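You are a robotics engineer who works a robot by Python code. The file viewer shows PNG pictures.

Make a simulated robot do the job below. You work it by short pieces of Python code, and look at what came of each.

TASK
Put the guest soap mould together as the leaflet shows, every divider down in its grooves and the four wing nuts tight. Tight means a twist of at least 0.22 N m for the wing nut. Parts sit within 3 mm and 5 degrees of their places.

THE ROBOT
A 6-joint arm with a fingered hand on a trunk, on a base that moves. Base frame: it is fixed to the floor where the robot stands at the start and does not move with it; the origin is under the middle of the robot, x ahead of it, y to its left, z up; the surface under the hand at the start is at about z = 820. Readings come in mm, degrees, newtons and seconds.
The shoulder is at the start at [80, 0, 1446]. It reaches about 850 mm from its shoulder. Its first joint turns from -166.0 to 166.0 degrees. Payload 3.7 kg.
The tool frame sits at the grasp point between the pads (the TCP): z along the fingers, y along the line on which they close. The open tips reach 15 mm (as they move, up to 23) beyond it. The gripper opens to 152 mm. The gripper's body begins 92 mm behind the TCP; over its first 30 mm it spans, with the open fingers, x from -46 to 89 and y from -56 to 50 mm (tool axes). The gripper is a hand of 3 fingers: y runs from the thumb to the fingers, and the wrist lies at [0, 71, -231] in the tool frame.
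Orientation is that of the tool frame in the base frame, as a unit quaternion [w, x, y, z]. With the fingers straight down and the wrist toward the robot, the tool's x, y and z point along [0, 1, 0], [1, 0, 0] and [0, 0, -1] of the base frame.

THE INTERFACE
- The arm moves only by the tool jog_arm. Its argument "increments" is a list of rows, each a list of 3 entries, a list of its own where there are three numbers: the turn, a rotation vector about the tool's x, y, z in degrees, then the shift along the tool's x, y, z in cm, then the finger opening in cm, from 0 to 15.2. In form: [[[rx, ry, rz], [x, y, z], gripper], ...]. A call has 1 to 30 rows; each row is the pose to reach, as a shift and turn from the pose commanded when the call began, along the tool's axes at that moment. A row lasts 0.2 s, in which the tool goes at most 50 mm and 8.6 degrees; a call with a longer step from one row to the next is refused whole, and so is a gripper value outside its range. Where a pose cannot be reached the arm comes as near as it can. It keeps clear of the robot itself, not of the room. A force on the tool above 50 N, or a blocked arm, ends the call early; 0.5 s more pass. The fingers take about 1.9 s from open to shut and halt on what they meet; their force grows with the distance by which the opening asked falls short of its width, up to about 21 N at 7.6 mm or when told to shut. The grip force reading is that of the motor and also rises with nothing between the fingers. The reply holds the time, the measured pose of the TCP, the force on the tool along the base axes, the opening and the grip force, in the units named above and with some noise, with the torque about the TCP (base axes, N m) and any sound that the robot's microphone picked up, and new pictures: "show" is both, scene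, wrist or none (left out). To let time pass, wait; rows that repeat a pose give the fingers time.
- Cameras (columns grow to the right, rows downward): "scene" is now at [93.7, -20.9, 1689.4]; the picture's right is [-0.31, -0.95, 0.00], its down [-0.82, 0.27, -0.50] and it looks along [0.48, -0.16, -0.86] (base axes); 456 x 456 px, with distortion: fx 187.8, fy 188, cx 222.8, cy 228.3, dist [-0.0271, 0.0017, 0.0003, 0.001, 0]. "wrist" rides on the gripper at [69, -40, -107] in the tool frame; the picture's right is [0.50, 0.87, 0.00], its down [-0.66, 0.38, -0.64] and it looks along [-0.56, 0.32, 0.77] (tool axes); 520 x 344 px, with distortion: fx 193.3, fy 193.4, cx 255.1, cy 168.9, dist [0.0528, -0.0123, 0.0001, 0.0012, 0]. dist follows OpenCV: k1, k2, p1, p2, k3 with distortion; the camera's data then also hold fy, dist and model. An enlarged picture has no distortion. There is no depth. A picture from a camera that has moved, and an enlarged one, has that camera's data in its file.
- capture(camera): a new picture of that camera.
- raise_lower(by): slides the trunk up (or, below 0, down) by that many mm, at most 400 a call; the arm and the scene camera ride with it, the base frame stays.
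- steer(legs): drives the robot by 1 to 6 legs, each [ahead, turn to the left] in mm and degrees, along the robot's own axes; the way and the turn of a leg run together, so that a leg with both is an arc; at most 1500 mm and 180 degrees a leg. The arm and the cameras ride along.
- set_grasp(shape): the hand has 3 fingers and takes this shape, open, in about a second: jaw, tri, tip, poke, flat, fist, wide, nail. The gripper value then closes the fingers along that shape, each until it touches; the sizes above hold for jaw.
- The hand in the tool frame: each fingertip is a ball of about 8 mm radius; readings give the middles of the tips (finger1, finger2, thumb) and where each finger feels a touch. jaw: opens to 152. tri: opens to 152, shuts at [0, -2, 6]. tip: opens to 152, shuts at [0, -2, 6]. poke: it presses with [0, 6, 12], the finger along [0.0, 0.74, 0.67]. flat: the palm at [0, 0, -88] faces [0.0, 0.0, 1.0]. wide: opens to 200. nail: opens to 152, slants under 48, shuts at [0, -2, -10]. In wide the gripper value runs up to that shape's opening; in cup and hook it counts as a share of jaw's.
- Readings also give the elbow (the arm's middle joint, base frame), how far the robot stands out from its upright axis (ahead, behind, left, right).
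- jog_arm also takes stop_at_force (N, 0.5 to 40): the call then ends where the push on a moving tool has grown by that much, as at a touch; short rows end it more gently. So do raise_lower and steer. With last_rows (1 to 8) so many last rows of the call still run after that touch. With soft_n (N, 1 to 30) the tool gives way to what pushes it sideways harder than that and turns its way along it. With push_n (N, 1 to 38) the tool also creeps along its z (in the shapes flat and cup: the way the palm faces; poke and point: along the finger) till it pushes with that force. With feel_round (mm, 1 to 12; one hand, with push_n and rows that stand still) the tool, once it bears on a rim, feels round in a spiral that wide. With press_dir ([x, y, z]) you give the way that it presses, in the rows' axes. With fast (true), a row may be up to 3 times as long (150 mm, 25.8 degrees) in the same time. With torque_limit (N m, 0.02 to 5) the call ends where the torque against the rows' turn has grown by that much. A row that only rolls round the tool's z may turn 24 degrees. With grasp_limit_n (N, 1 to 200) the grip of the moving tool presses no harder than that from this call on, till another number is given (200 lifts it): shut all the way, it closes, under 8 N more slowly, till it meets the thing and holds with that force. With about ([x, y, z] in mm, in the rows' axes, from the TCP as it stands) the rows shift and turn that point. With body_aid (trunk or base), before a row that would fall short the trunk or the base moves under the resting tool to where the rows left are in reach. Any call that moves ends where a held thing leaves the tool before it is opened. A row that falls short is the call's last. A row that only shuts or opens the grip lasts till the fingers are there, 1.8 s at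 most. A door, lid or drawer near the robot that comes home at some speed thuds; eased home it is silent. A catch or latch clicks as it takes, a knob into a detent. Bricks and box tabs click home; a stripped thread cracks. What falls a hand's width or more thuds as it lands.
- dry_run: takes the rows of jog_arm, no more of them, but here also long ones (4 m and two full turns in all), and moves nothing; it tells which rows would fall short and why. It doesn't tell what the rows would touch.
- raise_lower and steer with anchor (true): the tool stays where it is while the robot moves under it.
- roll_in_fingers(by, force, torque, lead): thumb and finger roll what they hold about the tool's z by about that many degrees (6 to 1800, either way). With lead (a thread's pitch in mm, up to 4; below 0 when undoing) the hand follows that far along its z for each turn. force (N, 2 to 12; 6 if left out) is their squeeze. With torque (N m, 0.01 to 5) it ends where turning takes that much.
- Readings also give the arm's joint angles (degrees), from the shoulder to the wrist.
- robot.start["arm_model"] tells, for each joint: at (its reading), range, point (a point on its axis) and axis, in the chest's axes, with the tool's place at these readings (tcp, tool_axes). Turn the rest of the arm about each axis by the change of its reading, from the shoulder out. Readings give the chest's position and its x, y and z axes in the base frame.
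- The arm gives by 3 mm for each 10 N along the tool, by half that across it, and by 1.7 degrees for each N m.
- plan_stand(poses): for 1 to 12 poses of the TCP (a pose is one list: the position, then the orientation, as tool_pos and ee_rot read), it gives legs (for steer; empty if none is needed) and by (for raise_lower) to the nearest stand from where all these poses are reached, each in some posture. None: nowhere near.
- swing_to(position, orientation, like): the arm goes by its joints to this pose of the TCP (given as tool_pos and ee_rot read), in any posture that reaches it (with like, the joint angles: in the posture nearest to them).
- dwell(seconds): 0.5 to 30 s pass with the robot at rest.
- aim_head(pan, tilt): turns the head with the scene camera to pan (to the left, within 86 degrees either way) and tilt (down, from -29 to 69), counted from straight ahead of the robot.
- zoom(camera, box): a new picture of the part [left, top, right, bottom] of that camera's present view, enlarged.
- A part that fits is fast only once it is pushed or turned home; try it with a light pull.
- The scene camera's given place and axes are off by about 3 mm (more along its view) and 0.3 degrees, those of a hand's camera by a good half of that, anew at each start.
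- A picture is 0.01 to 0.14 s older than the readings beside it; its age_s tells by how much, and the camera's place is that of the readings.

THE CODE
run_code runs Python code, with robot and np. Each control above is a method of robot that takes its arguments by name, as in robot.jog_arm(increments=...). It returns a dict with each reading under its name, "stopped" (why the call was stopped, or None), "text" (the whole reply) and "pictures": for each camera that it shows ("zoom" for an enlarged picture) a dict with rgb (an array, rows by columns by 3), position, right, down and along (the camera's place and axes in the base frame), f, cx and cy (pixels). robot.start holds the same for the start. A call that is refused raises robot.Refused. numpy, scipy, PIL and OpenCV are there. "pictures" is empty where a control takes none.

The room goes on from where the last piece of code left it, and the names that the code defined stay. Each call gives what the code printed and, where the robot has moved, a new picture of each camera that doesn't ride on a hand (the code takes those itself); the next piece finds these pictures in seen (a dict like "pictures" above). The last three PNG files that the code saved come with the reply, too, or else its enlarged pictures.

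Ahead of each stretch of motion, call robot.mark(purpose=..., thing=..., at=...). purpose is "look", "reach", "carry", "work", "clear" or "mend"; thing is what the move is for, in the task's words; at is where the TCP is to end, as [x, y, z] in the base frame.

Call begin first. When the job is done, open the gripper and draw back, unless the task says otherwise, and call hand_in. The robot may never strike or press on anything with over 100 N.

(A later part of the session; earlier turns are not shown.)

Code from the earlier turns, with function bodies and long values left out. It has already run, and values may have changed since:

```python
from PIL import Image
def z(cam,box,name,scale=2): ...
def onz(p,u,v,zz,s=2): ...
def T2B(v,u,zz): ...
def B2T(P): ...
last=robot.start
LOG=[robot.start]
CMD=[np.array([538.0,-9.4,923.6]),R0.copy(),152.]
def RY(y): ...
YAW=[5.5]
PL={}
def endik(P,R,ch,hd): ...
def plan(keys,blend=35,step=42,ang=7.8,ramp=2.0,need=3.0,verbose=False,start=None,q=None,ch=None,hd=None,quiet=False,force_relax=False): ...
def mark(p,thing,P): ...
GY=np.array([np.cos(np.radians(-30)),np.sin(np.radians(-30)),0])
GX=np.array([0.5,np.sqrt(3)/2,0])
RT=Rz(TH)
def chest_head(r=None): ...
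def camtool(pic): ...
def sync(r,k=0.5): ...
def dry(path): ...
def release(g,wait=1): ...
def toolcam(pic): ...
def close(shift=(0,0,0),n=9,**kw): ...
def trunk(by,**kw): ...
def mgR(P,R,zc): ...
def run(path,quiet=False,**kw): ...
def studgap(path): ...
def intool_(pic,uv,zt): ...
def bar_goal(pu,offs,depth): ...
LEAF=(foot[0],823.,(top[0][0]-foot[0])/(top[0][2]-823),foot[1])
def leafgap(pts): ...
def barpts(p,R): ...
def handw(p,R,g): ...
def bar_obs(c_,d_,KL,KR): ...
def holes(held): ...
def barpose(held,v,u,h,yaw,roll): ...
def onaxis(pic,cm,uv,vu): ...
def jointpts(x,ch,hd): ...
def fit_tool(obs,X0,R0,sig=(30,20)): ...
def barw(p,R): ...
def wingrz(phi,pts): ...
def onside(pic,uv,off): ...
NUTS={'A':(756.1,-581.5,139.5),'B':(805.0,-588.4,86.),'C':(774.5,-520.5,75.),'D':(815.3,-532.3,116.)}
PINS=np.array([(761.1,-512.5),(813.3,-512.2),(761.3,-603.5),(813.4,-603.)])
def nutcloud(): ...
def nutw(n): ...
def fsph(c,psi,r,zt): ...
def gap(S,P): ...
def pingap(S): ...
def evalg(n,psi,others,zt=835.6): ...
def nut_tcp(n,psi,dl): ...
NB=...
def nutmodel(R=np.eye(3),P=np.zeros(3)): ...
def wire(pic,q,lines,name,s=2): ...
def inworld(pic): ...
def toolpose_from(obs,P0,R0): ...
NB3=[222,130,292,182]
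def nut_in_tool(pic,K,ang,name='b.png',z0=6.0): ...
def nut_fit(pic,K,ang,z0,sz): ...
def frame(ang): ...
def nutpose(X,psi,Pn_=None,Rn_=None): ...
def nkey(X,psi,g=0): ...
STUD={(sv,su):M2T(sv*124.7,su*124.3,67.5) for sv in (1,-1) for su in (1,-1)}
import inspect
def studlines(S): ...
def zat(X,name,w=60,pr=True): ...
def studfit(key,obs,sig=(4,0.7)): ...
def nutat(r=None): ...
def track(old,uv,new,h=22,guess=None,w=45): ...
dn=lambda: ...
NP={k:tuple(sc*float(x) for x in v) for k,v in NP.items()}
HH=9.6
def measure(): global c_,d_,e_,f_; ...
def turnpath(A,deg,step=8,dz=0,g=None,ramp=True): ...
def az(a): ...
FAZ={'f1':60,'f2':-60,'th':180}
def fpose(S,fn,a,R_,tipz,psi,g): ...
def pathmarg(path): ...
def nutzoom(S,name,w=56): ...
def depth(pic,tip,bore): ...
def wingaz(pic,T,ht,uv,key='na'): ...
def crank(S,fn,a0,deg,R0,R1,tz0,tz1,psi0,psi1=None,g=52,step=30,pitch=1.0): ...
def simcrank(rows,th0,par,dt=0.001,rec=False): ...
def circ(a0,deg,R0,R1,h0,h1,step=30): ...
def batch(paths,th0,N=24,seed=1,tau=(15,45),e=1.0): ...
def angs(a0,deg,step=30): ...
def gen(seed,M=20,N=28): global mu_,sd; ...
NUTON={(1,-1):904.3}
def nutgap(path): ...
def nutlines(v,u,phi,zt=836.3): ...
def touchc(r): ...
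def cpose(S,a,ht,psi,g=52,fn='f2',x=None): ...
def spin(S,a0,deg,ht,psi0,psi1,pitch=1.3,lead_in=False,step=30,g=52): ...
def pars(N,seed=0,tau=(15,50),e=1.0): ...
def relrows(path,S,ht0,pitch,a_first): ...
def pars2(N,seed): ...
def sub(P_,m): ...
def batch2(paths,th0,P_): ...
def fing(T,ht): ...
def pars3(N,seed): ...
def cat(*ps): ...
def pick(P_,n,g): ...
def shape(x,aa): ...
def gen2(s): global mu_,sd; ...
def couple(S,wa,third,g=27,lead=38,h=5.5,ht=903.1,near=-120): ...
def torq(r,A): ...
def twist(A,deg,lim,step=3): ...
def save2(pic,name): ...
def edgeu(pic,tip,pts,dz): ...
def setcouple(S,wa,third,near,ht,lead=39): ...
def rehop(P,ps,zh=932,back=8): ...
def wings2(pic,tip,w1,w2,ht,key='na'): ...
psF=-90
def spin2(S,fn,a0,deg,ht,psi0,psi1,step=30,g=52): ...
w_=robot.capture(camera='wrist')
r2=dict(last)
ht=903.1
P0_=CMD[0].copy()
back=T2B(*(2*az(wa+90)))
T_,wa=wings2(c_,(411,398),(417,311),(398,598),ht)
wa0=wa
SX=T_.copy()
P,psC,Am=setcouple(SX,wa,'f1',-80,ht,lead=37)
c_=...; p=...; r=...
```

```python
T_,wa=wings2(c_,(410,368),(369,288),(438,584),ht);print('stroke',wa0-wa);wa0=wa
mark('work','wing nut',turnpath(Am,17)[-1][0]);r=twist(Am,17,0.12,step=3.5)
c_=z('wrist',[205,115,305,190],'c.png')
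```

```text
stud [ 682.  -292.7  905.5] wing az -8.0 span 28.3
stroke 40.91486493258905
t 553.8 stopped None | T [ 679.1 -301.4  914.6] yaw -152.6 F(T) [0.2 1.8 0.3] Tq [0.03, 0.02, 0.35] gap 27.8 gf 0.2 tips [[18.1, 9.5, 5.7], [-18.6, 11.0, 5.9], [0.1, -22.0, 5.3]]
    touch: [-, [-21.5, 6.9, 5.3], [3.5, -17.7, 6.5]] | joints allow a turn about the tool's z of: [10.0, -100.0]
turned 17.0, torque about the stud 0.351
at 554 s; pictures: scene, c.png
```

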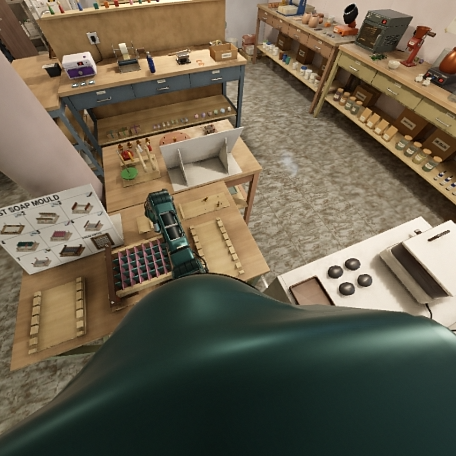

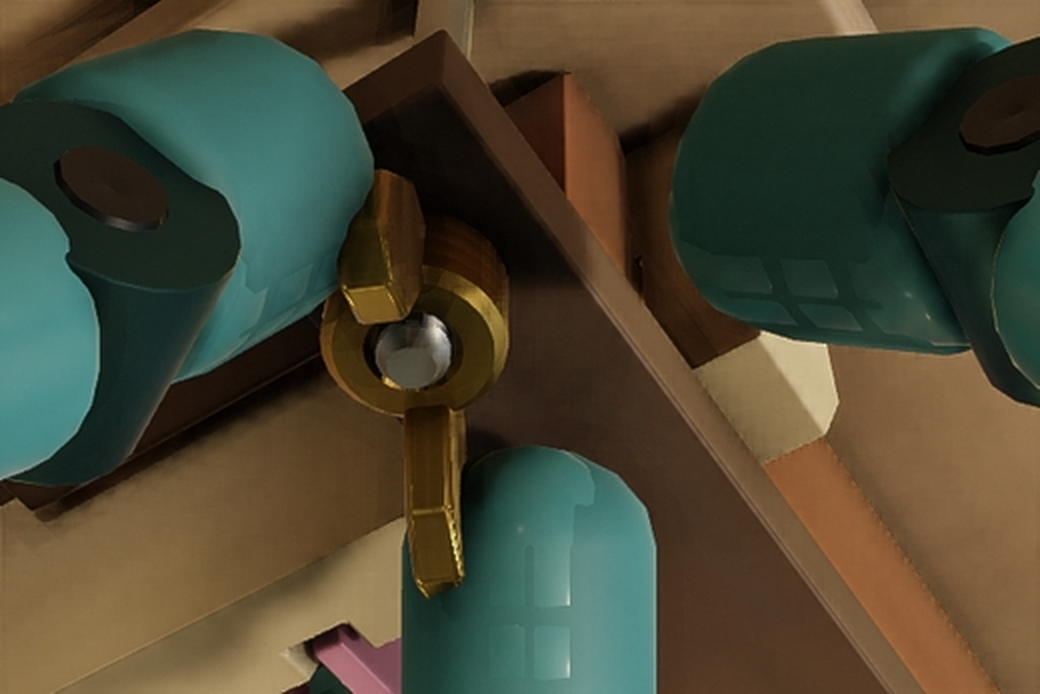

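```python
NUTON[(1,-1)]=902.8;psD=-169.5
cD=nut_tcp('D',psD,4.0)+[-1.5,0];print(cD,evalg('D',psD,['A']))
for X in ((745,-415,940),(760,-440,930),(775,-465,925),(790,-490,915)):
    print(X,[mgR(np.array(X,float),RY(-160),zc) for zc in (1384,1250,1105)])
print([mgR(np.r_[cD,zz],RY(psD),1105) for zz in (872,843)])
```

```text
[ 809.9 -533. ] ('th', -16, (4.5, 24.5, np.float64(3.4), np.float64(22.4), np.float64(2.5)))
(745, -415, 940) [(21, 61), (14, 76), (9, 77)]
(760, -440, 930) [(26, 50), (17, 68), (12, 70)]
(775, -465, 925) [(16, 35), (21, 59), (15, 62)]
(790, -490, 915) ['far', (26, 47), (19, 52)]
[(16, 35), (15, 34)]
at 554 s; pictures: none, as the robot has not moved
```

```python
def armpts(P,R,zc):
    ch,hd=chest_head();ch[2]=zc;x,e=endik(T2B(*P),R,ch,hd);return x,jointpts(x,ch,hd)
for X,ps,zc in (((768,-452,930),-160,1105),((775,-465,925),-160,1105),((810,-533,872),psD,1105),((810,-533,843),psD,1105),((799,-588,843),-182,1139)):
    x,J=armpts(np.array(X,float),RY(ps),zc);print(x,J[[1,2,4]].round().tolist())
```

```text
[  8.3  67.2  66.5  19.6 -97.6 157.9] [[170.0, -372.0, 1105.0], [492.0, -435.0, 1005.0], [702.0, -476.0, 1161.0]]
[  9.5  68.3  62.5  20.2 -95.1 156. ] [[170.0, -372.0, 1105.0], [492.0, -442.0, 1011.0], [709.0, -489.0, 1156.0]]
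[ 14.1  74.4  35.4  18.  -73.9 153.2] [[170.0, -372.0, 1105.0], [493.0, -471.0, 1047.0], [740.0, -546.0, 1103.0]]
[ 14.1  72.   34.5  18.3 -70.8 152.1] [[170.0, -372.0, 1105.0], [491.0, -470.0, 1033.0], [740.0, -546.0, 1074.0]]
[ 18.1  70.9  29.6  13.6 -62.7 159. ] [[170.0, -372.0, 1139.0], [482.0, -491.0, 1061.0], [728.0, -586.0, 1074.0]]
at 554 s; pictures: none, as the robot has not moved
```

```python
X=CMD[0]+CMD[1]@Am;y=YAW[0]
keys=[(X-RY(y+12)@Am+[0,0,3],y+12,27),(np.r_[(X-RY(y+14)@Am)[:2],942],y+14,27),(T2B(768,-452,932),-160,32)]
p=plan(keys,step=22,blend=6,need=2);print(nutgap(p))
if not PL['relaxed']:
    mark('clear','wing nut',p[3][0]);r=run(p[:3],quiet=True) if False else None
    mark('reach','wing nut',T2B(cD[0],cD[1],843));r=run(p)
    r=trunk(1105-last['chest position'][2],anchor=True)
    w_=robot.capture(camera='wrist');r2=dict(last);r2['pictures']=w_['pictures'];sync(r2,0.9)
    p=plan([(T2B(cD[0]-3,cD[1]+8,890),psD,32),(T2B(cD[0],cD[1],872),psD,32)],step=20,need=2)
    if not PL['relaxed']:
        r=run(p);w_=robot.capture(camera='wrist');r2=dict(last);r2['pictures']=w_['pictures'];sync(r2,0.7)
        c_=z('wrist',NB,'c.png')
```

```text
rows 13 exact lean 0.0 dev 0 slack 14.3 max dq 6.0 qend [  8.3  48.4  44.6  22.7 -59.4 143.2]
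[-9, -9, -2, 10, 11, 21, 36, 50, 60, 70, 82, 92, 96]
t 556.7 stopped None | T [ 767.8 -451.9  933.1] yaw -159.9 F(T) [-0.6  0.   0.2] Tq [-0.03, -0.01, 0.05] gap 31.3 gf 0.1 tips [[20.0, 12.4, 6.1], [-21.1, 12.1, 6.5], [0.3, -24.6, 6.1]]
    joints allow a turn about the tool's z of: [20.0, -30.0]
t 561.4 stopped None | T [ 768.2 -451.5  934.4] yaw -159.8 F(T) [ 0.   0.  -0.2] Tq [0.0, -0.02, -0.02] gap 31.3 gf 0.1 tips [[20.0, 12.4, 6.1], [-21.1, 12.1, 6.5], [0.3, -24.6, 6.1]]
chest 1384.3 -> 1107.8
sync [array([ 768.2, -451.5,  934.4]), array([ 767.7, -449.9,  932.7])] err [-0.   1.3  1.5] [0.31, -0.42, 0.18]
rows 8 exact lean 0.4 dev 0 slack 12.1 max dq 6.8 qend [ 14.2  74.   35.7  18.  -73.8 153.1]
t 563.2 stopped None | T [ 808.2 -533.9  871.6] yaw -169.7 F(T) [-0.4  0.7  0.7] Tq [0.02, -0.02, -0.02] gap 31.3 gf 0.0 tips [[20.0, 12.4, 6.1], [-21.1, 12.1, 6.5], [0.3, -24.6, 6.1]]
    joints allow a turn about the tool's z of: [10.0, -10.0]
sync [array([ 808.2, -533.9,  871.6]), array([ 809.8, -532.3,  872.2])] err [-0.9 -0.  -0.1] [0.03, 0.02, -0.21]
at 563 s; pictures: scene, c.png
```

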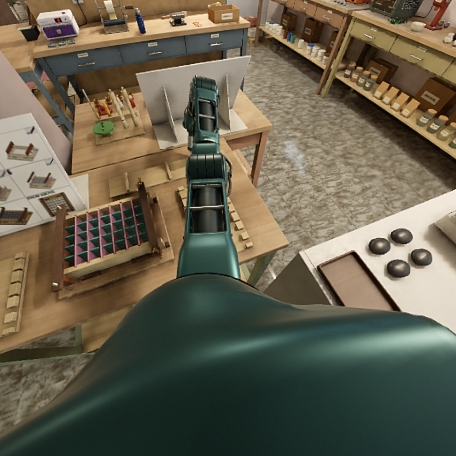

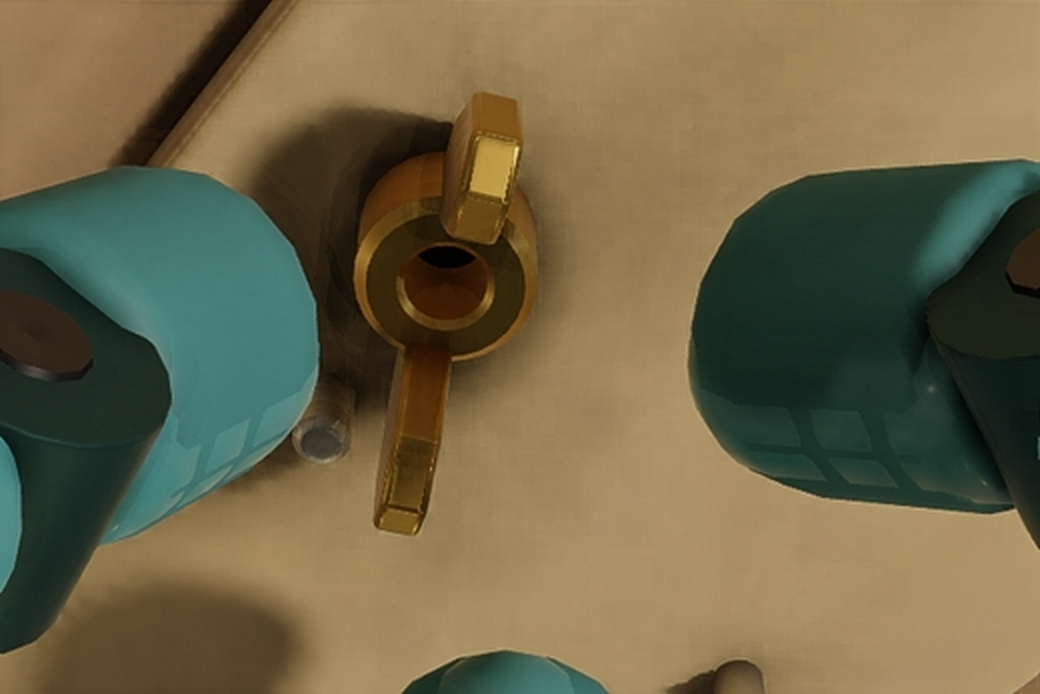

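```python
q=inworld(c_)
H=onz(q,446,285,837.3);Wn=onz(q,487,198,837.3+NP['na'][2]);Wf=onz(q,402,507,837.3+NP['fa'][2]);pin=onz(q,320,441,835.3)
wa=np.degrees(np.arctan2(*(Wf-Wn)[1::-1]));print('hub',H,'mid',(Wn+Wf)/2,'az',wa,'pin',pin,'rel',pin-H)
NUTS['D']=(H[0],H[1],wa);PINS[1]=pin[:2]
for ps in (-175,-172,-169.5,-167,-164):
    for dl in (3,4,5):
        c=nut_tcp('D',ps,dl);own=min(gap(fsph(c,ps,24,837.5+h),nutw('D')) for h in (0,4,8,12));pg=[round(pingap(fsph(c,ps,r_,837.5)),1) for r_ in (24,20,17,14)]
        print(ps,dl,'own %.1f'%own,'pin',np.array(pg).tolist(),mgR(np.r_[c,843.5],RY(ps),1108))
```

```text
hub [ 814.3 -532.6  837.3] mid [ 814.3 -532.5  849.1] az 115.92133645927998 pin [ 812.4 -512.9  835.3] rel [-1.9 19.7 -2. ]
-175 3 own 0.6 pin [5.0, 3.2, 2.6, 2.1] (13, 36)
-175 4 own 1.5 pin [6.0, 4.2, 3.5, 2.9] (13, 37)
-175 5 own 2.3 pin [6.9, 5.2, 4.4, 3.8] (13, 37)
-172 3 own 1.1 pin [6.0, 4.2, 3.5, 3.0] (15, 34)
-172 4 own 2.0 pin [7.0, 5.2, 4.4, 3.9] (16, 35)
-172 5 own 3.0 pin [8.0, 6.1, 5.3, 4.8] (17, 36)
-169.5 3 own 1.7 pin [6.8, 5.0, 4.3, 3.7] (14, 33)
-169.5 4 own 2.6 pin [7.8, 6.0, 5.2, 4.6] (15, 34)
-169.5 5 own 3.5 pin [8.8, 7.0, 6.1, 5.6] (16, 35)
-167 3 own 2.3 pin [7.7, 5.9, 5.0, 4.5] (12, 31)
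-167 4 own 3.2 pin [8.7, 6.8, 6.0, 5.4] (13, 32)
-167 5 own 4.1 pin [9.7, 7.8, 6.9, 6.3] (14, 33)
-164 3 own 3.0 pin [8.7, 6.8, 5.9, 5.4] (9, 28)
-164 4 own 4.0 pin [9.7, 7.8, 6.9, 6.3] (10, 29)
-164 5 own 4.3 pin [10.7, 8.8, 7.8, 7.3] (11, 30)
at 563 s; pictures: none, as the robot has not moved
```

```python
ps=-166;G0=nut_tcp('D',ps,4)
p=plan([(T2B(G0[0],G0[1],863),ps,32),(T2B(G0[0],G0[1],843.9),ps,32)],step=5,ang=2,need=1,blend=4)
mark('reach','wing nut',p[-1][0]);r=run(p,stop_at_force=4)
d_=z('wrist',NB,'d.png')
if not r['stopped']:
    sd_=az(ps+180);r=close(shift=(0.8*sd_[0],0.8*sd_[1],0.3),n=10)
c_=z('wrist',NB3,'c.png')
```

```text
rows 8 exact lean 0.0 dev 0 slack 11.7 max dq 2.0 qend [ 14.6  73.   31.7  20.8 -70.3 147.7]
t 565.2 stopped None | T [ 809.7 -534.2  843.8] yaw -166.2 F(T) [0.6 0.2 0.1] Tq [-0.0, 0.01, 0.0] gap 31.3 gf 0.1 tips [[20.0, 12.4, 6.1], [-21.1, 12.1, 6.5], [0.3, -24.6, 6.1]]
    joints allow a turn about the tool's z of: [20.0, -10.0]
t 568.1 stopped None | T [ 811.2 -533.9  844. ] yaw -166.2 F(T) [ 0.4 -0.4 -0.3] Tq [-0.0, 0.02, -0.01] gap 12.2 gf 20.6 tips [[7.4, 4.2, 2.9], [-12.4, 7.5, 4.7], [-0.3, -13.0, 7.1]]
    mean force: [0.02, 0.02, 0.14] | touch: [[3.9, 2.0, 3.6], [-8.9, 3.8, 4.7], [-1.3, -8.3, 5.1]] | joints allow a turn about the tool's z of: [20.0, -10.0]
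[[7.337306695894642, 4.308587988004847, 2.9], [0.29519052838328896, -14.48871500692704, 4.7], [-11.408330249197702, 6.240192378864667, 7.1]]
at 568 s; pictures: scene, d.png, c.png
```

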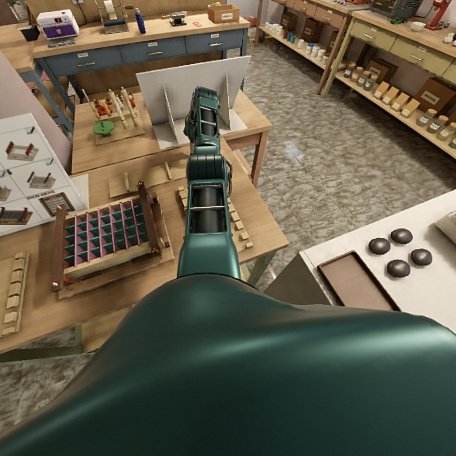

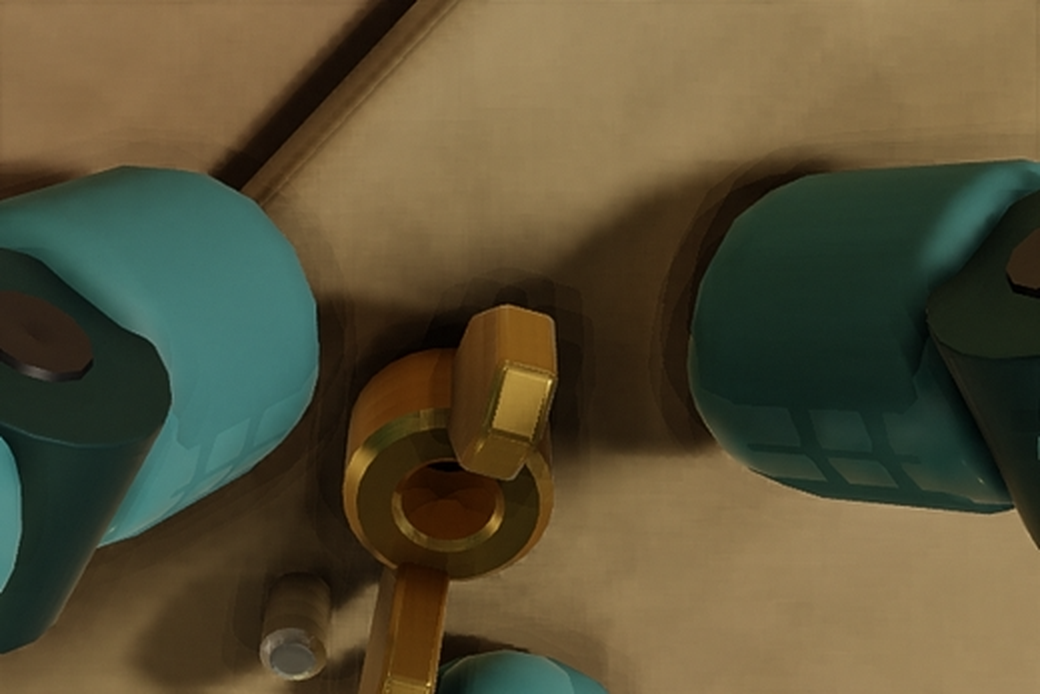

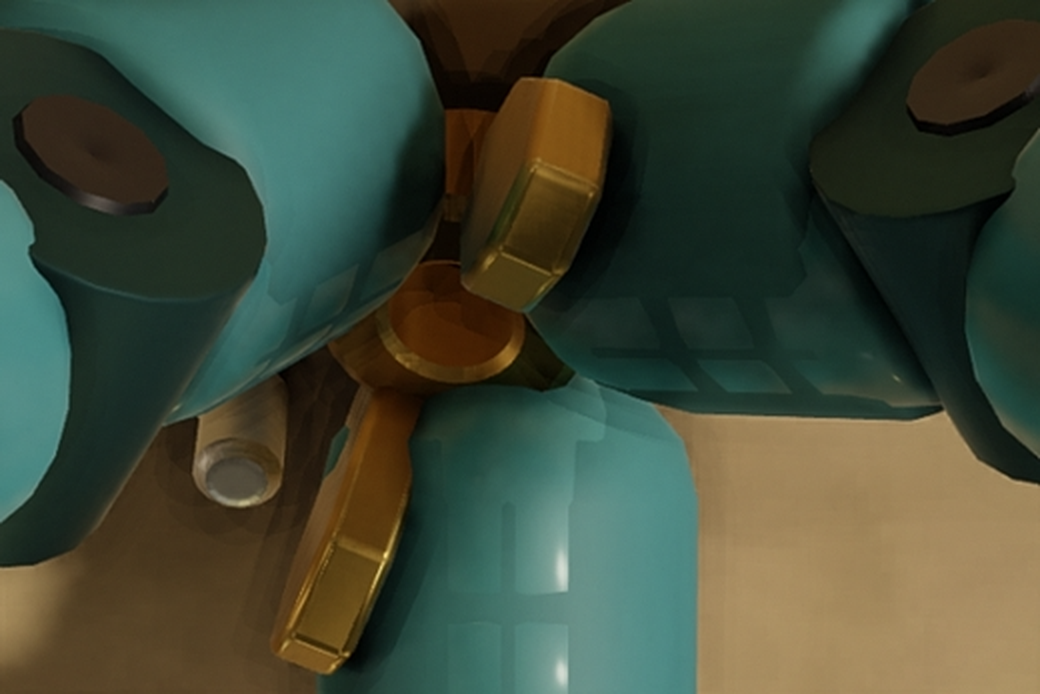

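```python
SL=STUD[(1,1)]
p=[(CMD[0]+[0,0,dz],CMD[1].copy(),0.) for dz in (1.5,5,10,14,16)];PL['slack']=0
mark('carry','wing nut',T2B(SL[0],SL[1],914));r=run(p)
r=trunk(92)
c_=z('wrist',NB3,'c.png');print(touchc(last),touchc(LOG[-2]))
```

```text
t 569.6 stopped None | T [ 811.5 -534.3  859.2] yaw -166.2 F(T) [ 0.2 -0.1  0.4] Tq [-0.01, -0.02, 0.02] gap 12.3 gf 21.4 tips [[8.1, 5.2, 4.1], [-12.4, 7.5, 4.7], [-0.3, -13.0, 7.1]]
    touch: [[4.2, 2.2, 4.6], [-9.5, 3.8, 5.7], [-1.0, -7.9, 5.1]] | joints allow a turn about the tool's z of: [20.0, -10.0]
t 571.2 stopped None | T [ 810.9 -535.   952.2] yaw -166.2 F(T) [-0.8  0.  -0.3] Tq [-0.03, 0.01, 0.02] gap 12.6 gf 21.0 tips [[8.1, 5.2, 4.1], [-12.4, 7.5, 4.7], [-0.2, -12.7, 4.8]]
    touch: [[4.8, 1.8, 5.4], [-7.9, 3.6, 4.0], [-1.7, -8.2, 5.0]]
chest 1107.9 -> 1196.8
[-1.77, -1.35, 7.35] [-1.92, -2.42, 7.72]
at 571 s; pictures: scene, c.png
```

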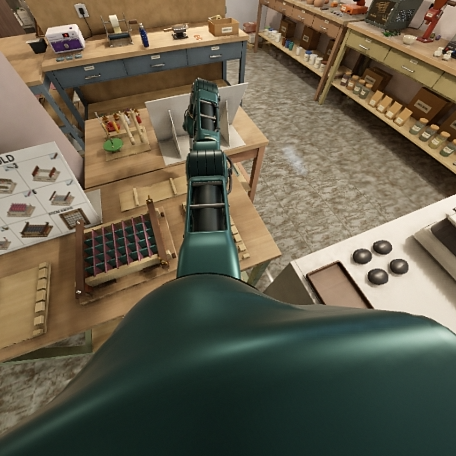

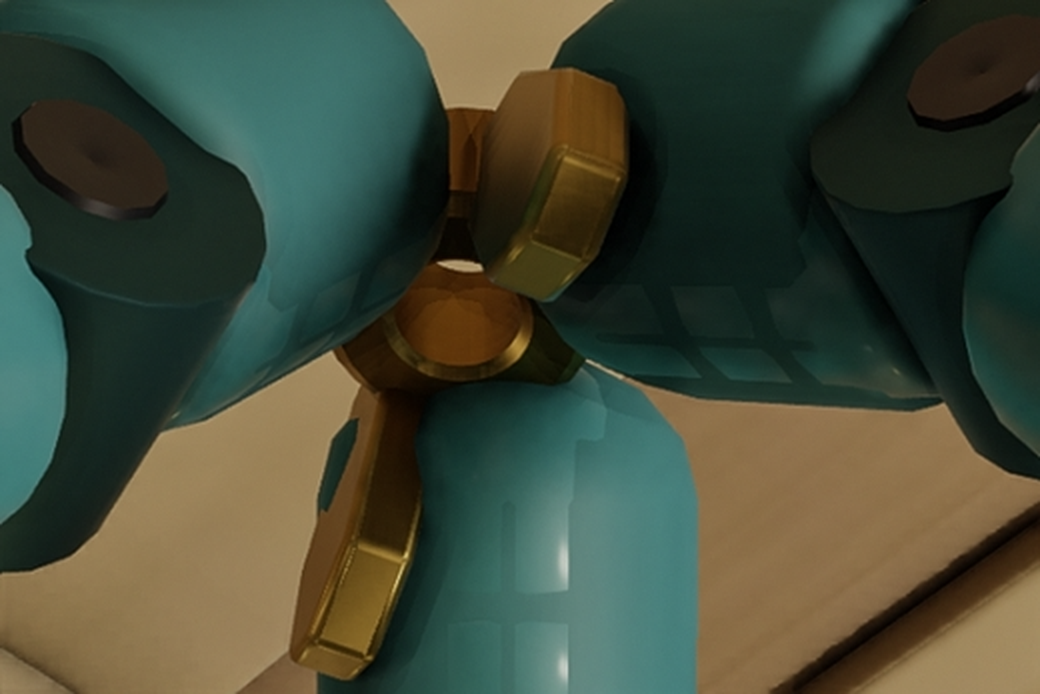

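```python
K={'c':(458,319),'no':(592,159),'na':(560,251),'ni':(518,291),'nl':(595,78),'fi':(380,551),'fa':(345,651),'fo':(327,671)}
Pn,Rn=nut_fit(c_,K,22,6.0,1.0);wire(c_,toolcam(c_),nutmodel(Rn,Pn),'c2.png')
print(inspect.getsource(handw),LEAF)
psL=-76
k=nkey(SL+[0,0,16],psL)
for ps in (-70,-76,-100,-130,-135): P,R=nutpose(SL+[0,0,-8],ps);print(ps,mgR(B2T(P),R,1197),leafgap(handw(P,R,10)))
p=plan([(T2B(SL[0]+2,SL[1]-25,950),psL-5,0,k[3]),k],step=28,need=2)
print(nutgap(p),[leafgap(handw(*x)) for x in p])
x,J=armpts(B2T(k[0]),RY(psL),1197);print(J[[1,2,4]].round().tolist())
```

```text
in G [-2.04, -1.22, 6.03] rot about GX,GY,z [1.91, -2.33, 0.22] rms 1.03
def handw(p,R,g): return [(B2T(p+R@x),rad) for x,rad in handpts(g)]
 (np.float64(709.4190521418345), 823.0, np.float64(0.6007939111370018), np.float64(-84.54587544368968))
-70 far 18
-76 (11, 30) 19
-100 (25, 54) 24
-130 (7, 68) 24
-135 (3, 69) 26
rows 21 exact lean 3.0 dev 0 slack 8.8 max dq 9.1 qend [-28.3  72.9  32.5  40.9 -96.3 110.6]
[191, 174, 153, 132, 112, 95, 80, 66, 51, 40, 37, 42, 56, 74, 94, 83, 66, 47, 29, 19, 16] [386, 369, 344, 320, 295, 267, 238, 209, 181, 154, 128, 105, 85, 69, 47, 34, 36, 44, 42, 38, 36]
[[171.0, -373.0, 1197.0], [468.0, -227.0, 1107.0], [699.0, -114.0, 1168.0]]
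at 571 s; pictures: c2.png
```

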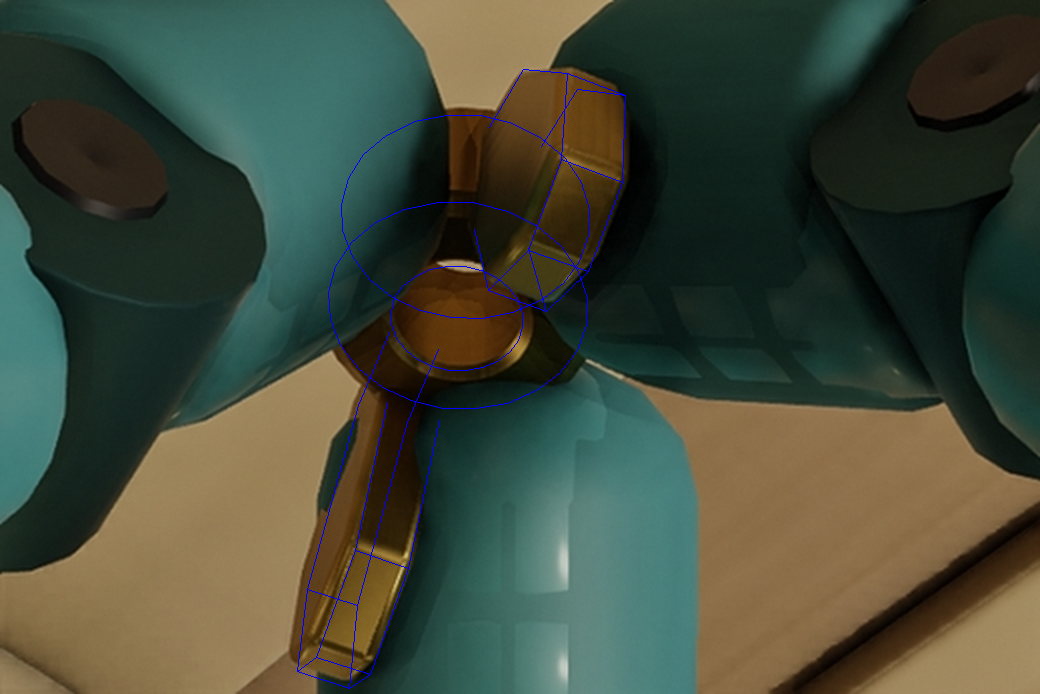

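```python
psL=-80;k=nkey(SL+[0,0,16],psL)
p=plan([(T2B(SL[0]+1,SL[1]-25,950),psL-5,0,k[3]),k],step=28,need=2)
if not PL['relaxed']:
    r=run(p)
    w_=robot.capture(camera='wrist');r2=dict(last);r2['pictures']=w_['pictures'];sync(r2,0.75)
    c_=z('wrist',NB3,'c.png');g_=z('wrist',[232,108,282,146],'g.png');print(touchc(last))
    Image.fromarray(np.asarray(w_['pictures']['wrist']['rgb']).astype('uint8')).resize((1040,688),Image.LANCZOS).save('w.png')
```

```text
rows 21 exact lean 3.0 dev 0 slack 9.6 max dq 8.2 qend [-28.4  70.5  38.   40.3 -96.1 115.6]
t 576.0 stopped None | T [680.1 -47.1 934.3] yaw -79.7 F(T) [-0.2 -0.4 -0.2] Tq [0.01, 0.0, 0.01] gap 13.0 gf 20.7 tips [[8.8, 4.5, 5.2], [-12.4, 7.5, 4.7], [-0.2, -12.7, 4.8]]
    touch: [[5.0, 2.1, 4.5], [-8.9, 4.3, 5.2], [-0.7, -8.0, 4.9]] | joints allow a turn about the tool's z of: [50.0, -10.0]
sync [array([680.1, -47.1, 934.3]), array([679.5, -45.8, 934.6])] err [-1.7 -0.8 -2.5] [-0.12, 0.25, 0.33]
[-1.53, -2.01, 7.89]
at 576 s; pictures: scene, c.png, g.png, w.png
```

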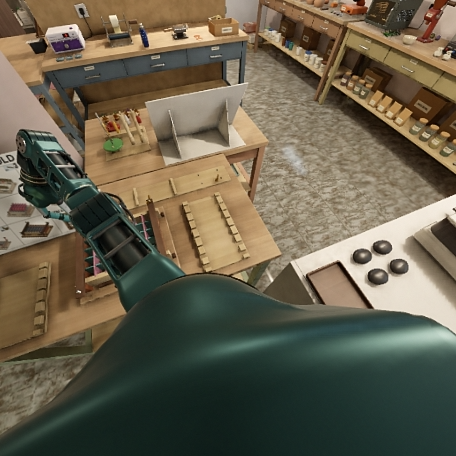

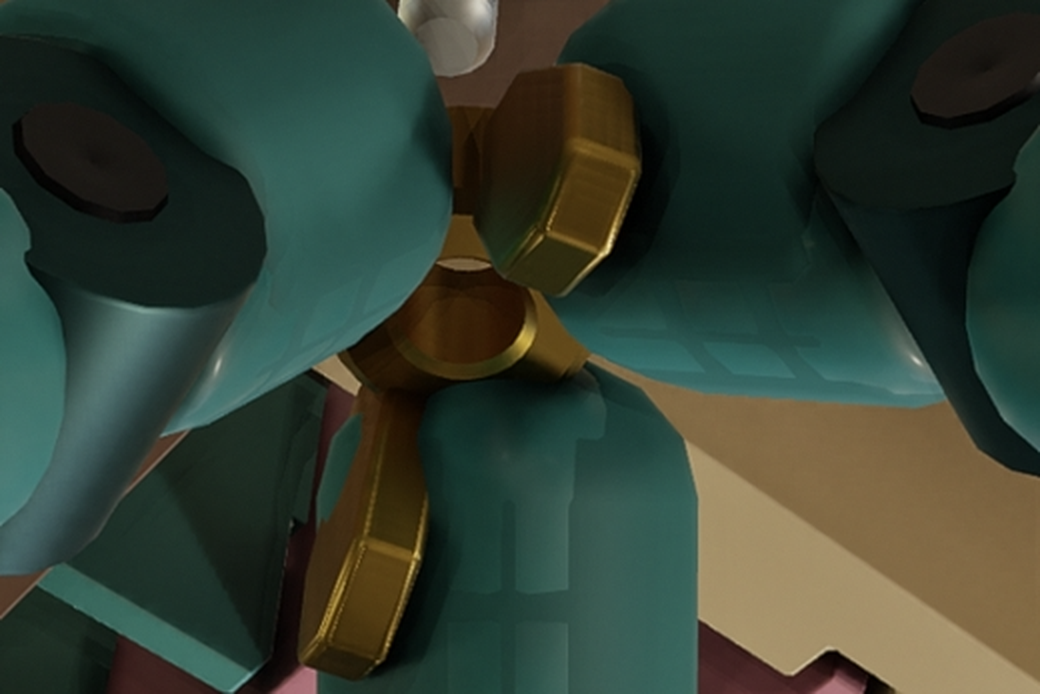

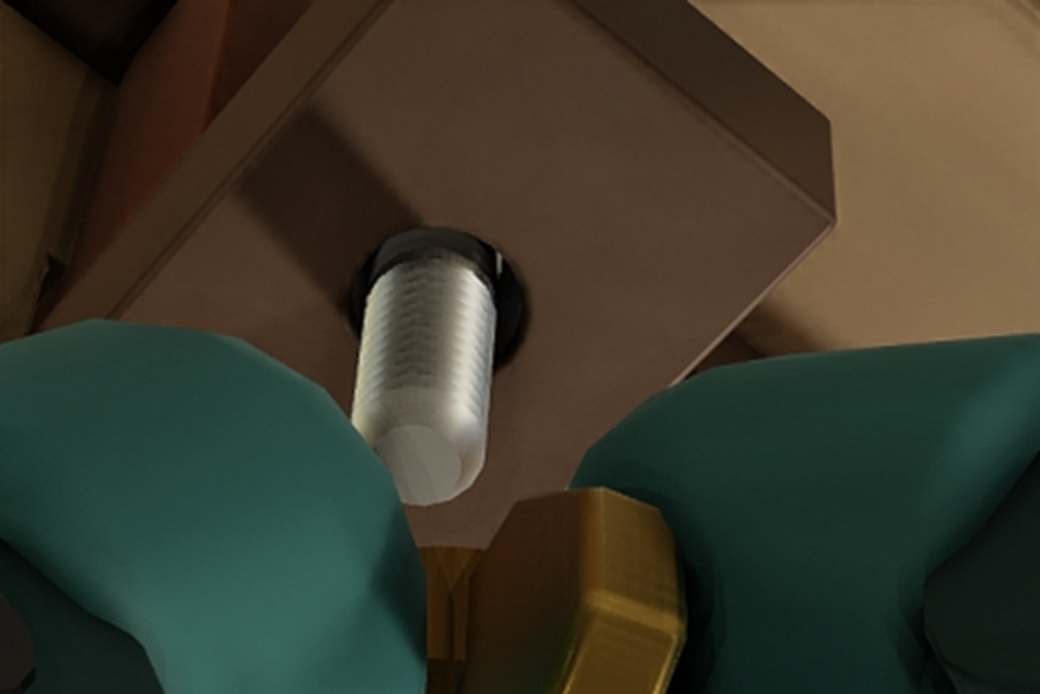

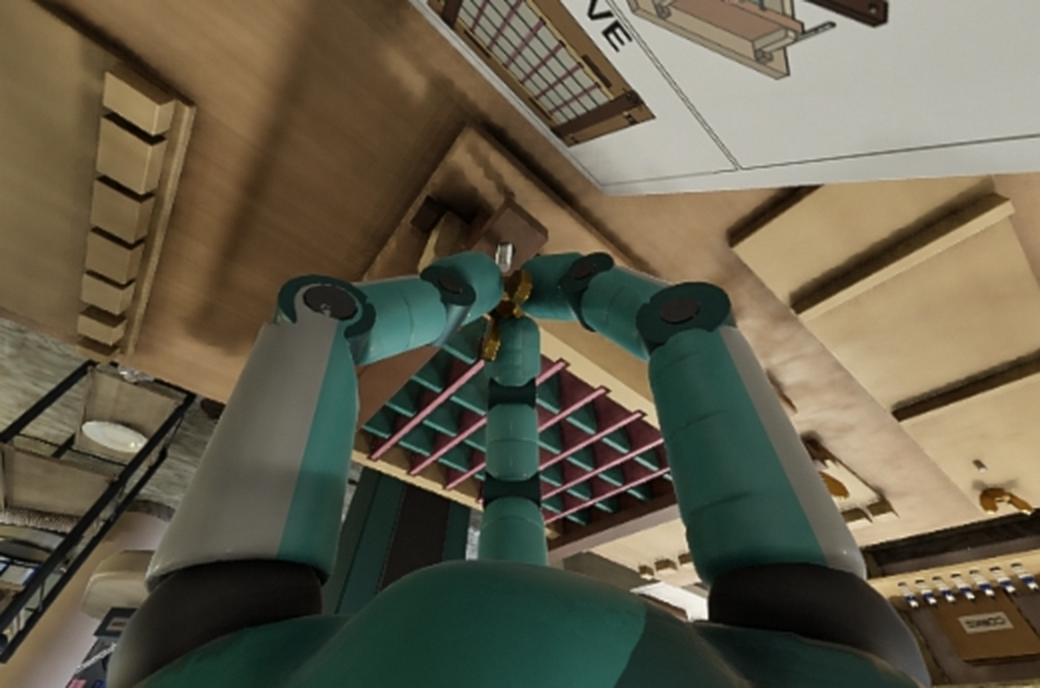

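```python
CMD[0][2]=934.6
K={'c':(464,318),'no':(604,154),'na':(577,246),'ni':(531,286),'nl':(605,75),'fi':(389,546),'fa':(354,648),'fo':(335,669)}
Pn,Rn=nut_fit(c_,K,23,6.0,1.0)
S1=onz(inworld(g_),417,465,905.6);S2=onz(inworld(c_),447,47,905.6);SX=(S1+S2)/2
ub=B2T(CMD[0]+CMD[1]@(Pn-Rn[:,2]*HH));print(S1,S2,SL,'underside',ub,'axis',(RT.T@CMD[1]@Rn[:,2]).round(3).tolist())
if np.linalg.norm((ub-SX)[:2])<4:
    p=plan([nkey(SX+[0,0,7],psL),nkey(SX+[0,0,-8.8],psL)],step=2.2,ang=1.5,need=1,blend=3)
    mark('carry','wing nut',nkey(SX+[0,0,-8],psL)[0]);r=run(p,stop_at_force=3)
    print('underside rel stud',(nutat()-SX).round(2).tolist())
    if r['stopped']: CMD[0][:2]=p[-1][0][:2];CMD[1]=p[-1][1]
    c_=z('wrist',NB3,'c.png');g_=z('wrist',[236,124,270,162],'g.png')
```

```text
in G [-1.73, -1.76, 6.96] rot about GX,GY,z [1.38, -0.99, -0.29] rms 1.36
[678.2 -42.6 905.6] [678.3 -42.6 905.6] [679.  -44.8 905.5] underside [677.2 -45.9 918.2] axis [0.025, -0.01, 1.0]
rows 13 exact lean 3.1 dev 0 slack 17.8 max dq 0.6 qend [-29.   68.1  38.7  38.8 -93.9 114.1]
t 578.6 stopped stopped in row 10: the force on the tool changed by as much as was asked; the commanded pose now lies on the row's line, as far along as the tool got | T [681.  -42.9 921.4] yaw -80.0 F(T) [-0.3 -0.2  1.5] Tq [-0.05, 0.02, -0.03] gap 10.5 gf 17.4 tips [[6.9, 4.5, 3.3], [-7.8, 5.7, 3.5], [0.7, -8.6, 3.9]]
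    touch: [[5.3, 2.4, 11.4], [-7.5, 2.2, 12.0], [-2.2, -9.3, 12.4]] | joints allow a turn about the tool's z of: [50.0, -10.0] | stopped in row 10: the force on the tool changed by as much as was asked; the commanded pose now lies on the row's line, as far along as the tool got
underside rel stud [0.19, -0.14, -0.69]
at 579 s; pictures: scene, c.png, g.png
```

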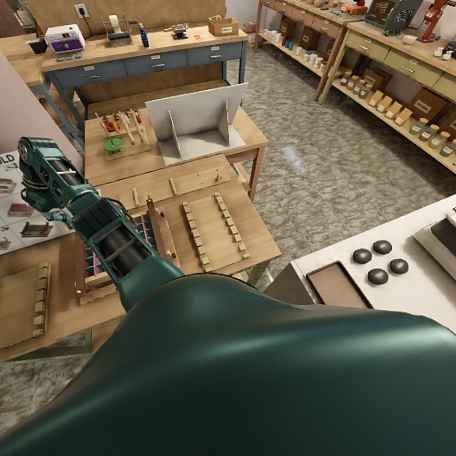

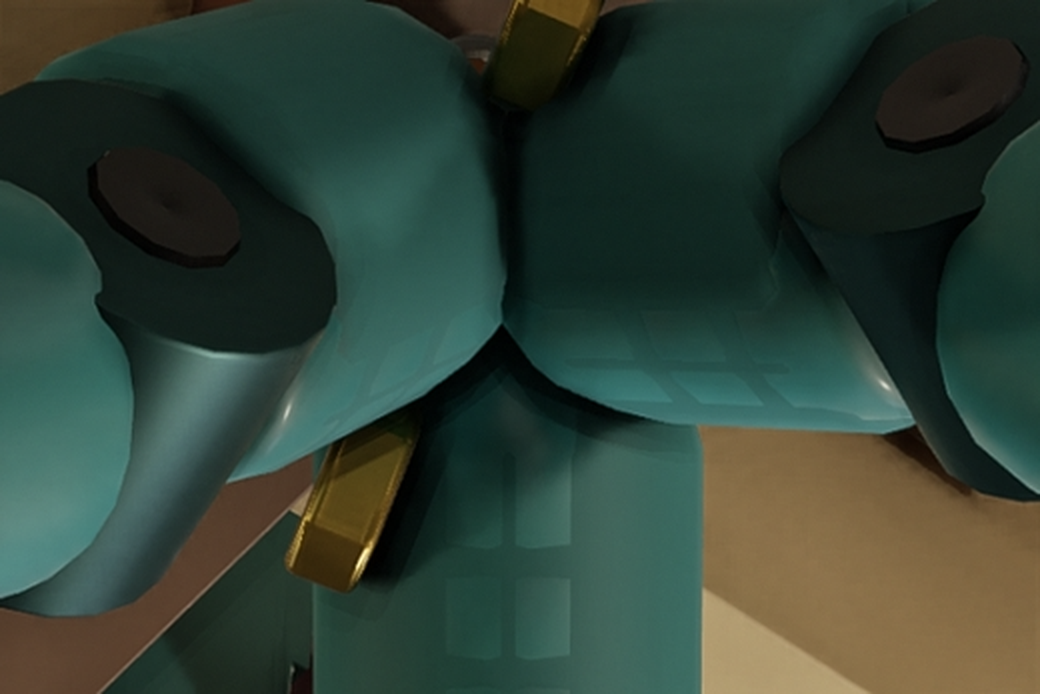

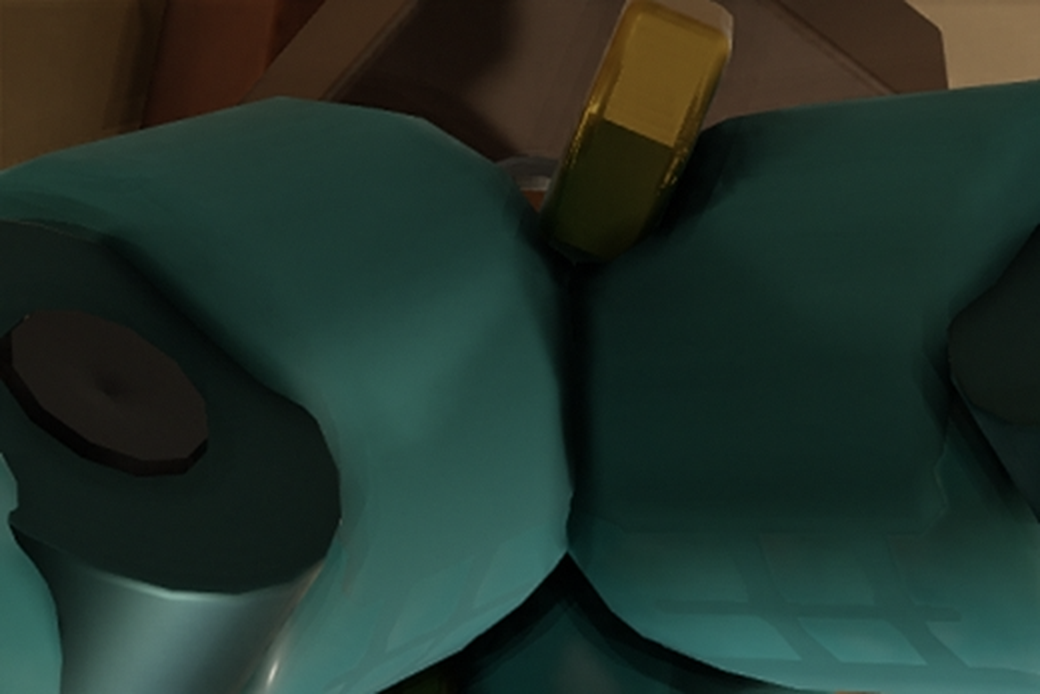

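```python
print(touchc(last),B2T(CMD[0]))
A=CMD[1].T@(T2B(SX[0],SX[1],909)-CMD[0]);print('axis in G',A@GX,A@GY,A[2])
p=turnpath(A,52);print(mgR(B2T(p[-1][0]),p[-1][1],1197),dry(p))
mark('work','wing nut',p[-1][0]);Pk,Rk=p[-1][0].copy(),p[-1][1].copy();PL['slack']=0
r=run(p,push_n=3,press_dir=dn(),torque_limit=0.2)
if not r['stopped']: CMD[0][:2]=Pk[:2];CMD[1]=Rk
g_=z('wrist',[215,105,295,185],'g.png')
```

```text
[-2.07, -0.0, 7.6] [680.9 -42.8 921.4]
axis in G -1.6376984496506148 -1.6250344655457474 12.473139823883606
(5, 67) True
t 580.5 stopped None | T [678.5 -45.7 921.1] yaw -132.2 F(T) [-1.3 -1.1  1.6] Tq [-0.03, -0.02, 0.0] gap 9.4 gf 20.8 tips [[6.9, 4.5, 3.3], [-7.8, 5.7, 3.5], [0.2, -8.1, 3.6]]
    touch: [[4.5, 1.2, 11.0], [-6.7, 2.4, 11.2], [-2.4, -9.2, 11.8]] | joints allow a turn about the tool's z of: [0.0, -70.0]
at 581 s; pictures: scene, g.png
```

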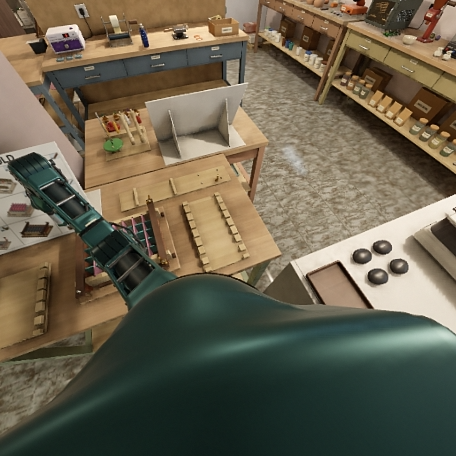

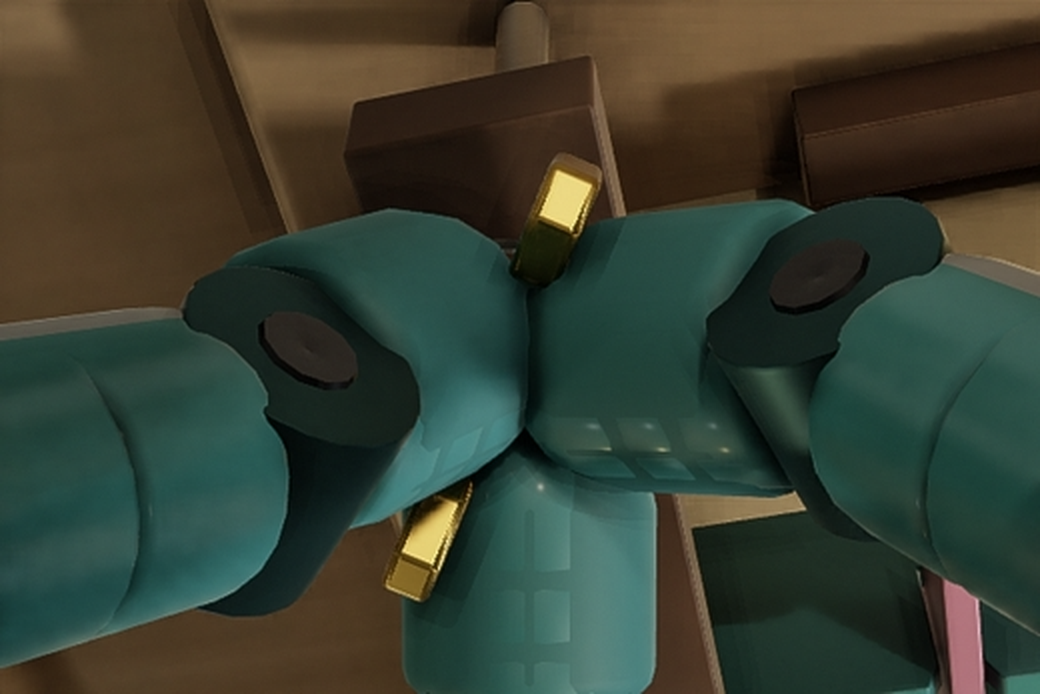

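```python
mark('work','wing nut',CMD[0]);release(28)
w_=robot.capture(camera='wrist');print(B2T(camtool(w_['pictures']['wrist'])[0]),B2T(CMD[0]))
g_=z('wrist',[222,110,286,170],'g.png')
for fn in ('f1','f2','th'):
    for ps in (-85,-95,-105,-115,-125):
        ps_=[fpose(SX,fn,a,18,911,ps,52) for a in range(0,360,30)];m=[mgR(B2T(x[0]),x[1],1197) for x in ps_]
        print(fn,ps,'far' if 'far' in m else (min(x[0] for x in m),min(x[1] for x in m)),'leaflet',min(leafgap(handw(*x)) for x in ps_))
```

```text
t 581.6 stopped None | T [678.9 -45.5 918.9] yaw -132.1 F(T) [0.1 0.2 0.4] Tq [0.01, 0.04, 0.01] gap 27.8 gf 0.1 tips [[19.9, 11.4, 6.7], [-19.5, 11.5, 6.2], [-0.1, -22.6, 7.8]]
    mean force: [-0.48, -0.41, 0.89] | joints allow a turn about the tool's z of: [0.0, -70.0]
[680.  -44.7 919.4] [679.7 -44.8 921.1]
f1 -85 (13, 50) leaflet 25
f1 -95 (17, 53) leaflet 29
f1 -105 (21, 55) leaflet 34
f1 -115 (17, 56) leaflet 32
f1 -125 (8, 56) leaflet 28
f2 -85 far leaflet -24
f2 -95 far leaflet -21
f2 -105 far leaflet -12
f2 -115 (13, 32) leaflet -13
f2 -125 (14, 41) leaflet -13
th -85 (11, 45) leaflet 7
th -95 (14, 55) leaflet 23
th -105 (16, 62) leaflet 25
th -115 (17, 68) leaflet 28
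th -125 (10, 72) leaflet 32
at 582 s; pictures: scene, g.png
```

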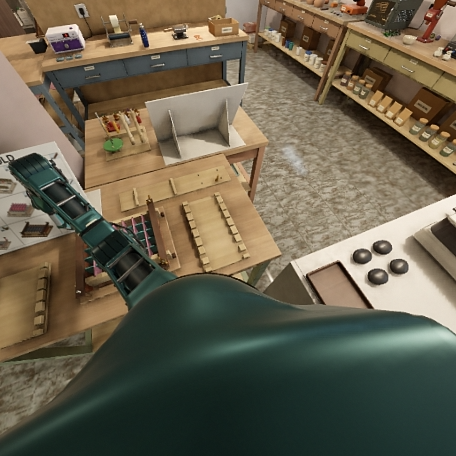

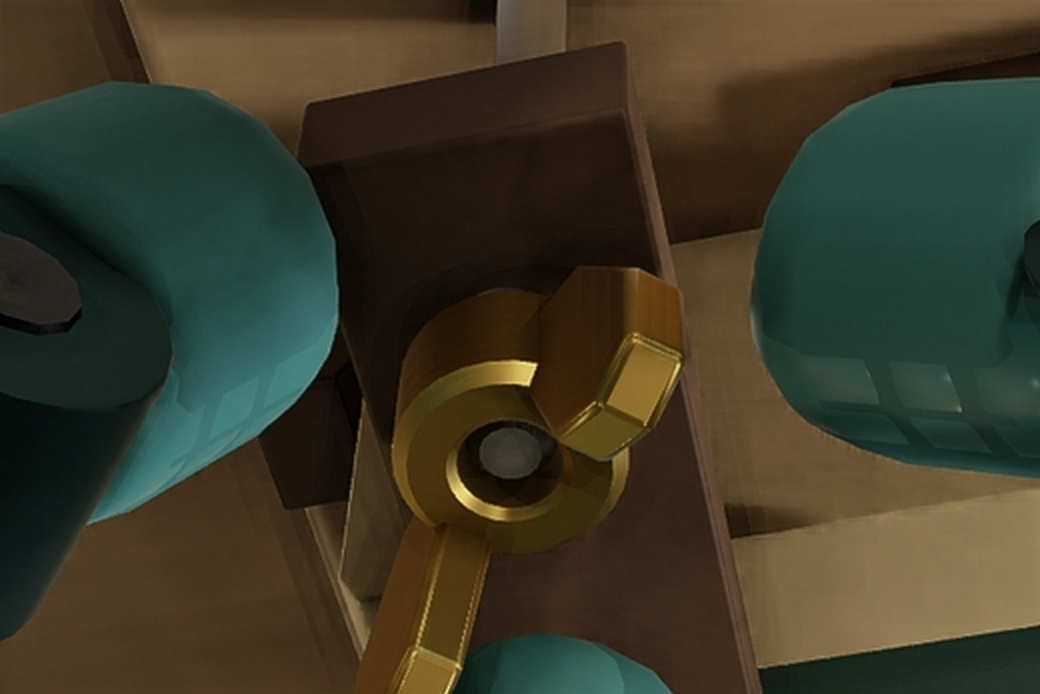

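```python
CMD[0][2]=919.2
T_,ht=depth(g_,(511,453),(510,468));ht=907.05;wa=wingaz(g_,T_,ht,(624,416));SX=T_.copy();W0=wa
CX=np.r_[[18.4,18.7,18.0,17.0,17.0,17.4],[6.8,8.2,8.0,6.3,6.3,6.3]]
def spin3(S,fn,a0,a1,ht,psi0,psi1,g0=52,tz0=None,R0=None,aht=None,fast=32,slow=23):
    aa=[];a=a0;i=0
    while a>a1+1:
        ps=psi1 if len(aa)>6 else psi0;rel=(a-12-ps-FAZ[fn]+15)%360-15
        st=(slow if rel<110 else fast)*min(1,0.3+0.35*i);a-=st;aa.append(a);i+=1
    w=-np.diff(np.r_[a0,aa]);w=np.r_[w,w[-1]*0.35];w[-2]*=0.7;aa=a0-(a0-a1)*np.cumsum(w)/w.sum();out=[]
    for i,a in enumerate(aa):
        f=min(1,(i+1)/4);ps=psi0+(psi1-psi0)*min(1,(i+1)/6);s=shape(CX,np.array([a-ps-FAZ[fn]]))[0];R_=np.hypot(s[0],s[1]);tz=ht+s[2]+min(0,a-(a0 if aht is None else aht))/360
        if R0 is not None: R_=R0+(R_-R0)*f;tz=tz0+(tz-tz0)*f
        out.append(fpose(S,fn,a,R_,tz,ps,g0+(52-g0)*f))
    return out
tip=B2T(CMD[0]+CMD[1]@np.array([0,-22.3,6]))-SX;a0=np.degrees(np.arctan2(tip[1],tip[0]));print(a0,np.hypot(*tip[:2]))
psS=-115;CA=-20-720
path=spin3(SX,'th',a0,CA,ht,-132,psS,g0=28,tz0=CMD[0][2]-6,R0=np.hypot(*tip[:2]),aht=wa+30)
print(len(path),pathmarg(path),min(leafgap(handw(*x)) for x in path));PL['slack']=0
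if pathmarg(path)[0]>2:
    mark('work','wing nut',path[-1][0]);r=run(path)
    c_=nutzoom(SX,'c.png',w=80);d_=nutzoom(SX,'d.png',w=34)
```

```text
stud at [677.24, -42.62, 905.5] stud tip above hub top -1.62 side miss 0.02
wing az -40.7 r 13.9 (14.3)
39.96730868520795 22.557219558481947
30 (np.float64(9.2), np.float64(3.4)) 30
t 588.1 stopped None | T [677.4 -80.2 918.5] yaw -115.2 F(T) [-0.1  3.1 -0.7] Tq [0.03, 0.0, -0.02] gap 50.4 gf 0.0 tips [[28.8, 17.0, 5.8], [-30.3, 16.9, 6.3], [-1.0, -36.2, 6.9]]
    touch: [-, -, [-1.7, -28.7, 7.3]] | joints allow a turn about the tool's z of: [20.0, -60.0]
at 589 s; pictures: scene, c.png, d.png
```

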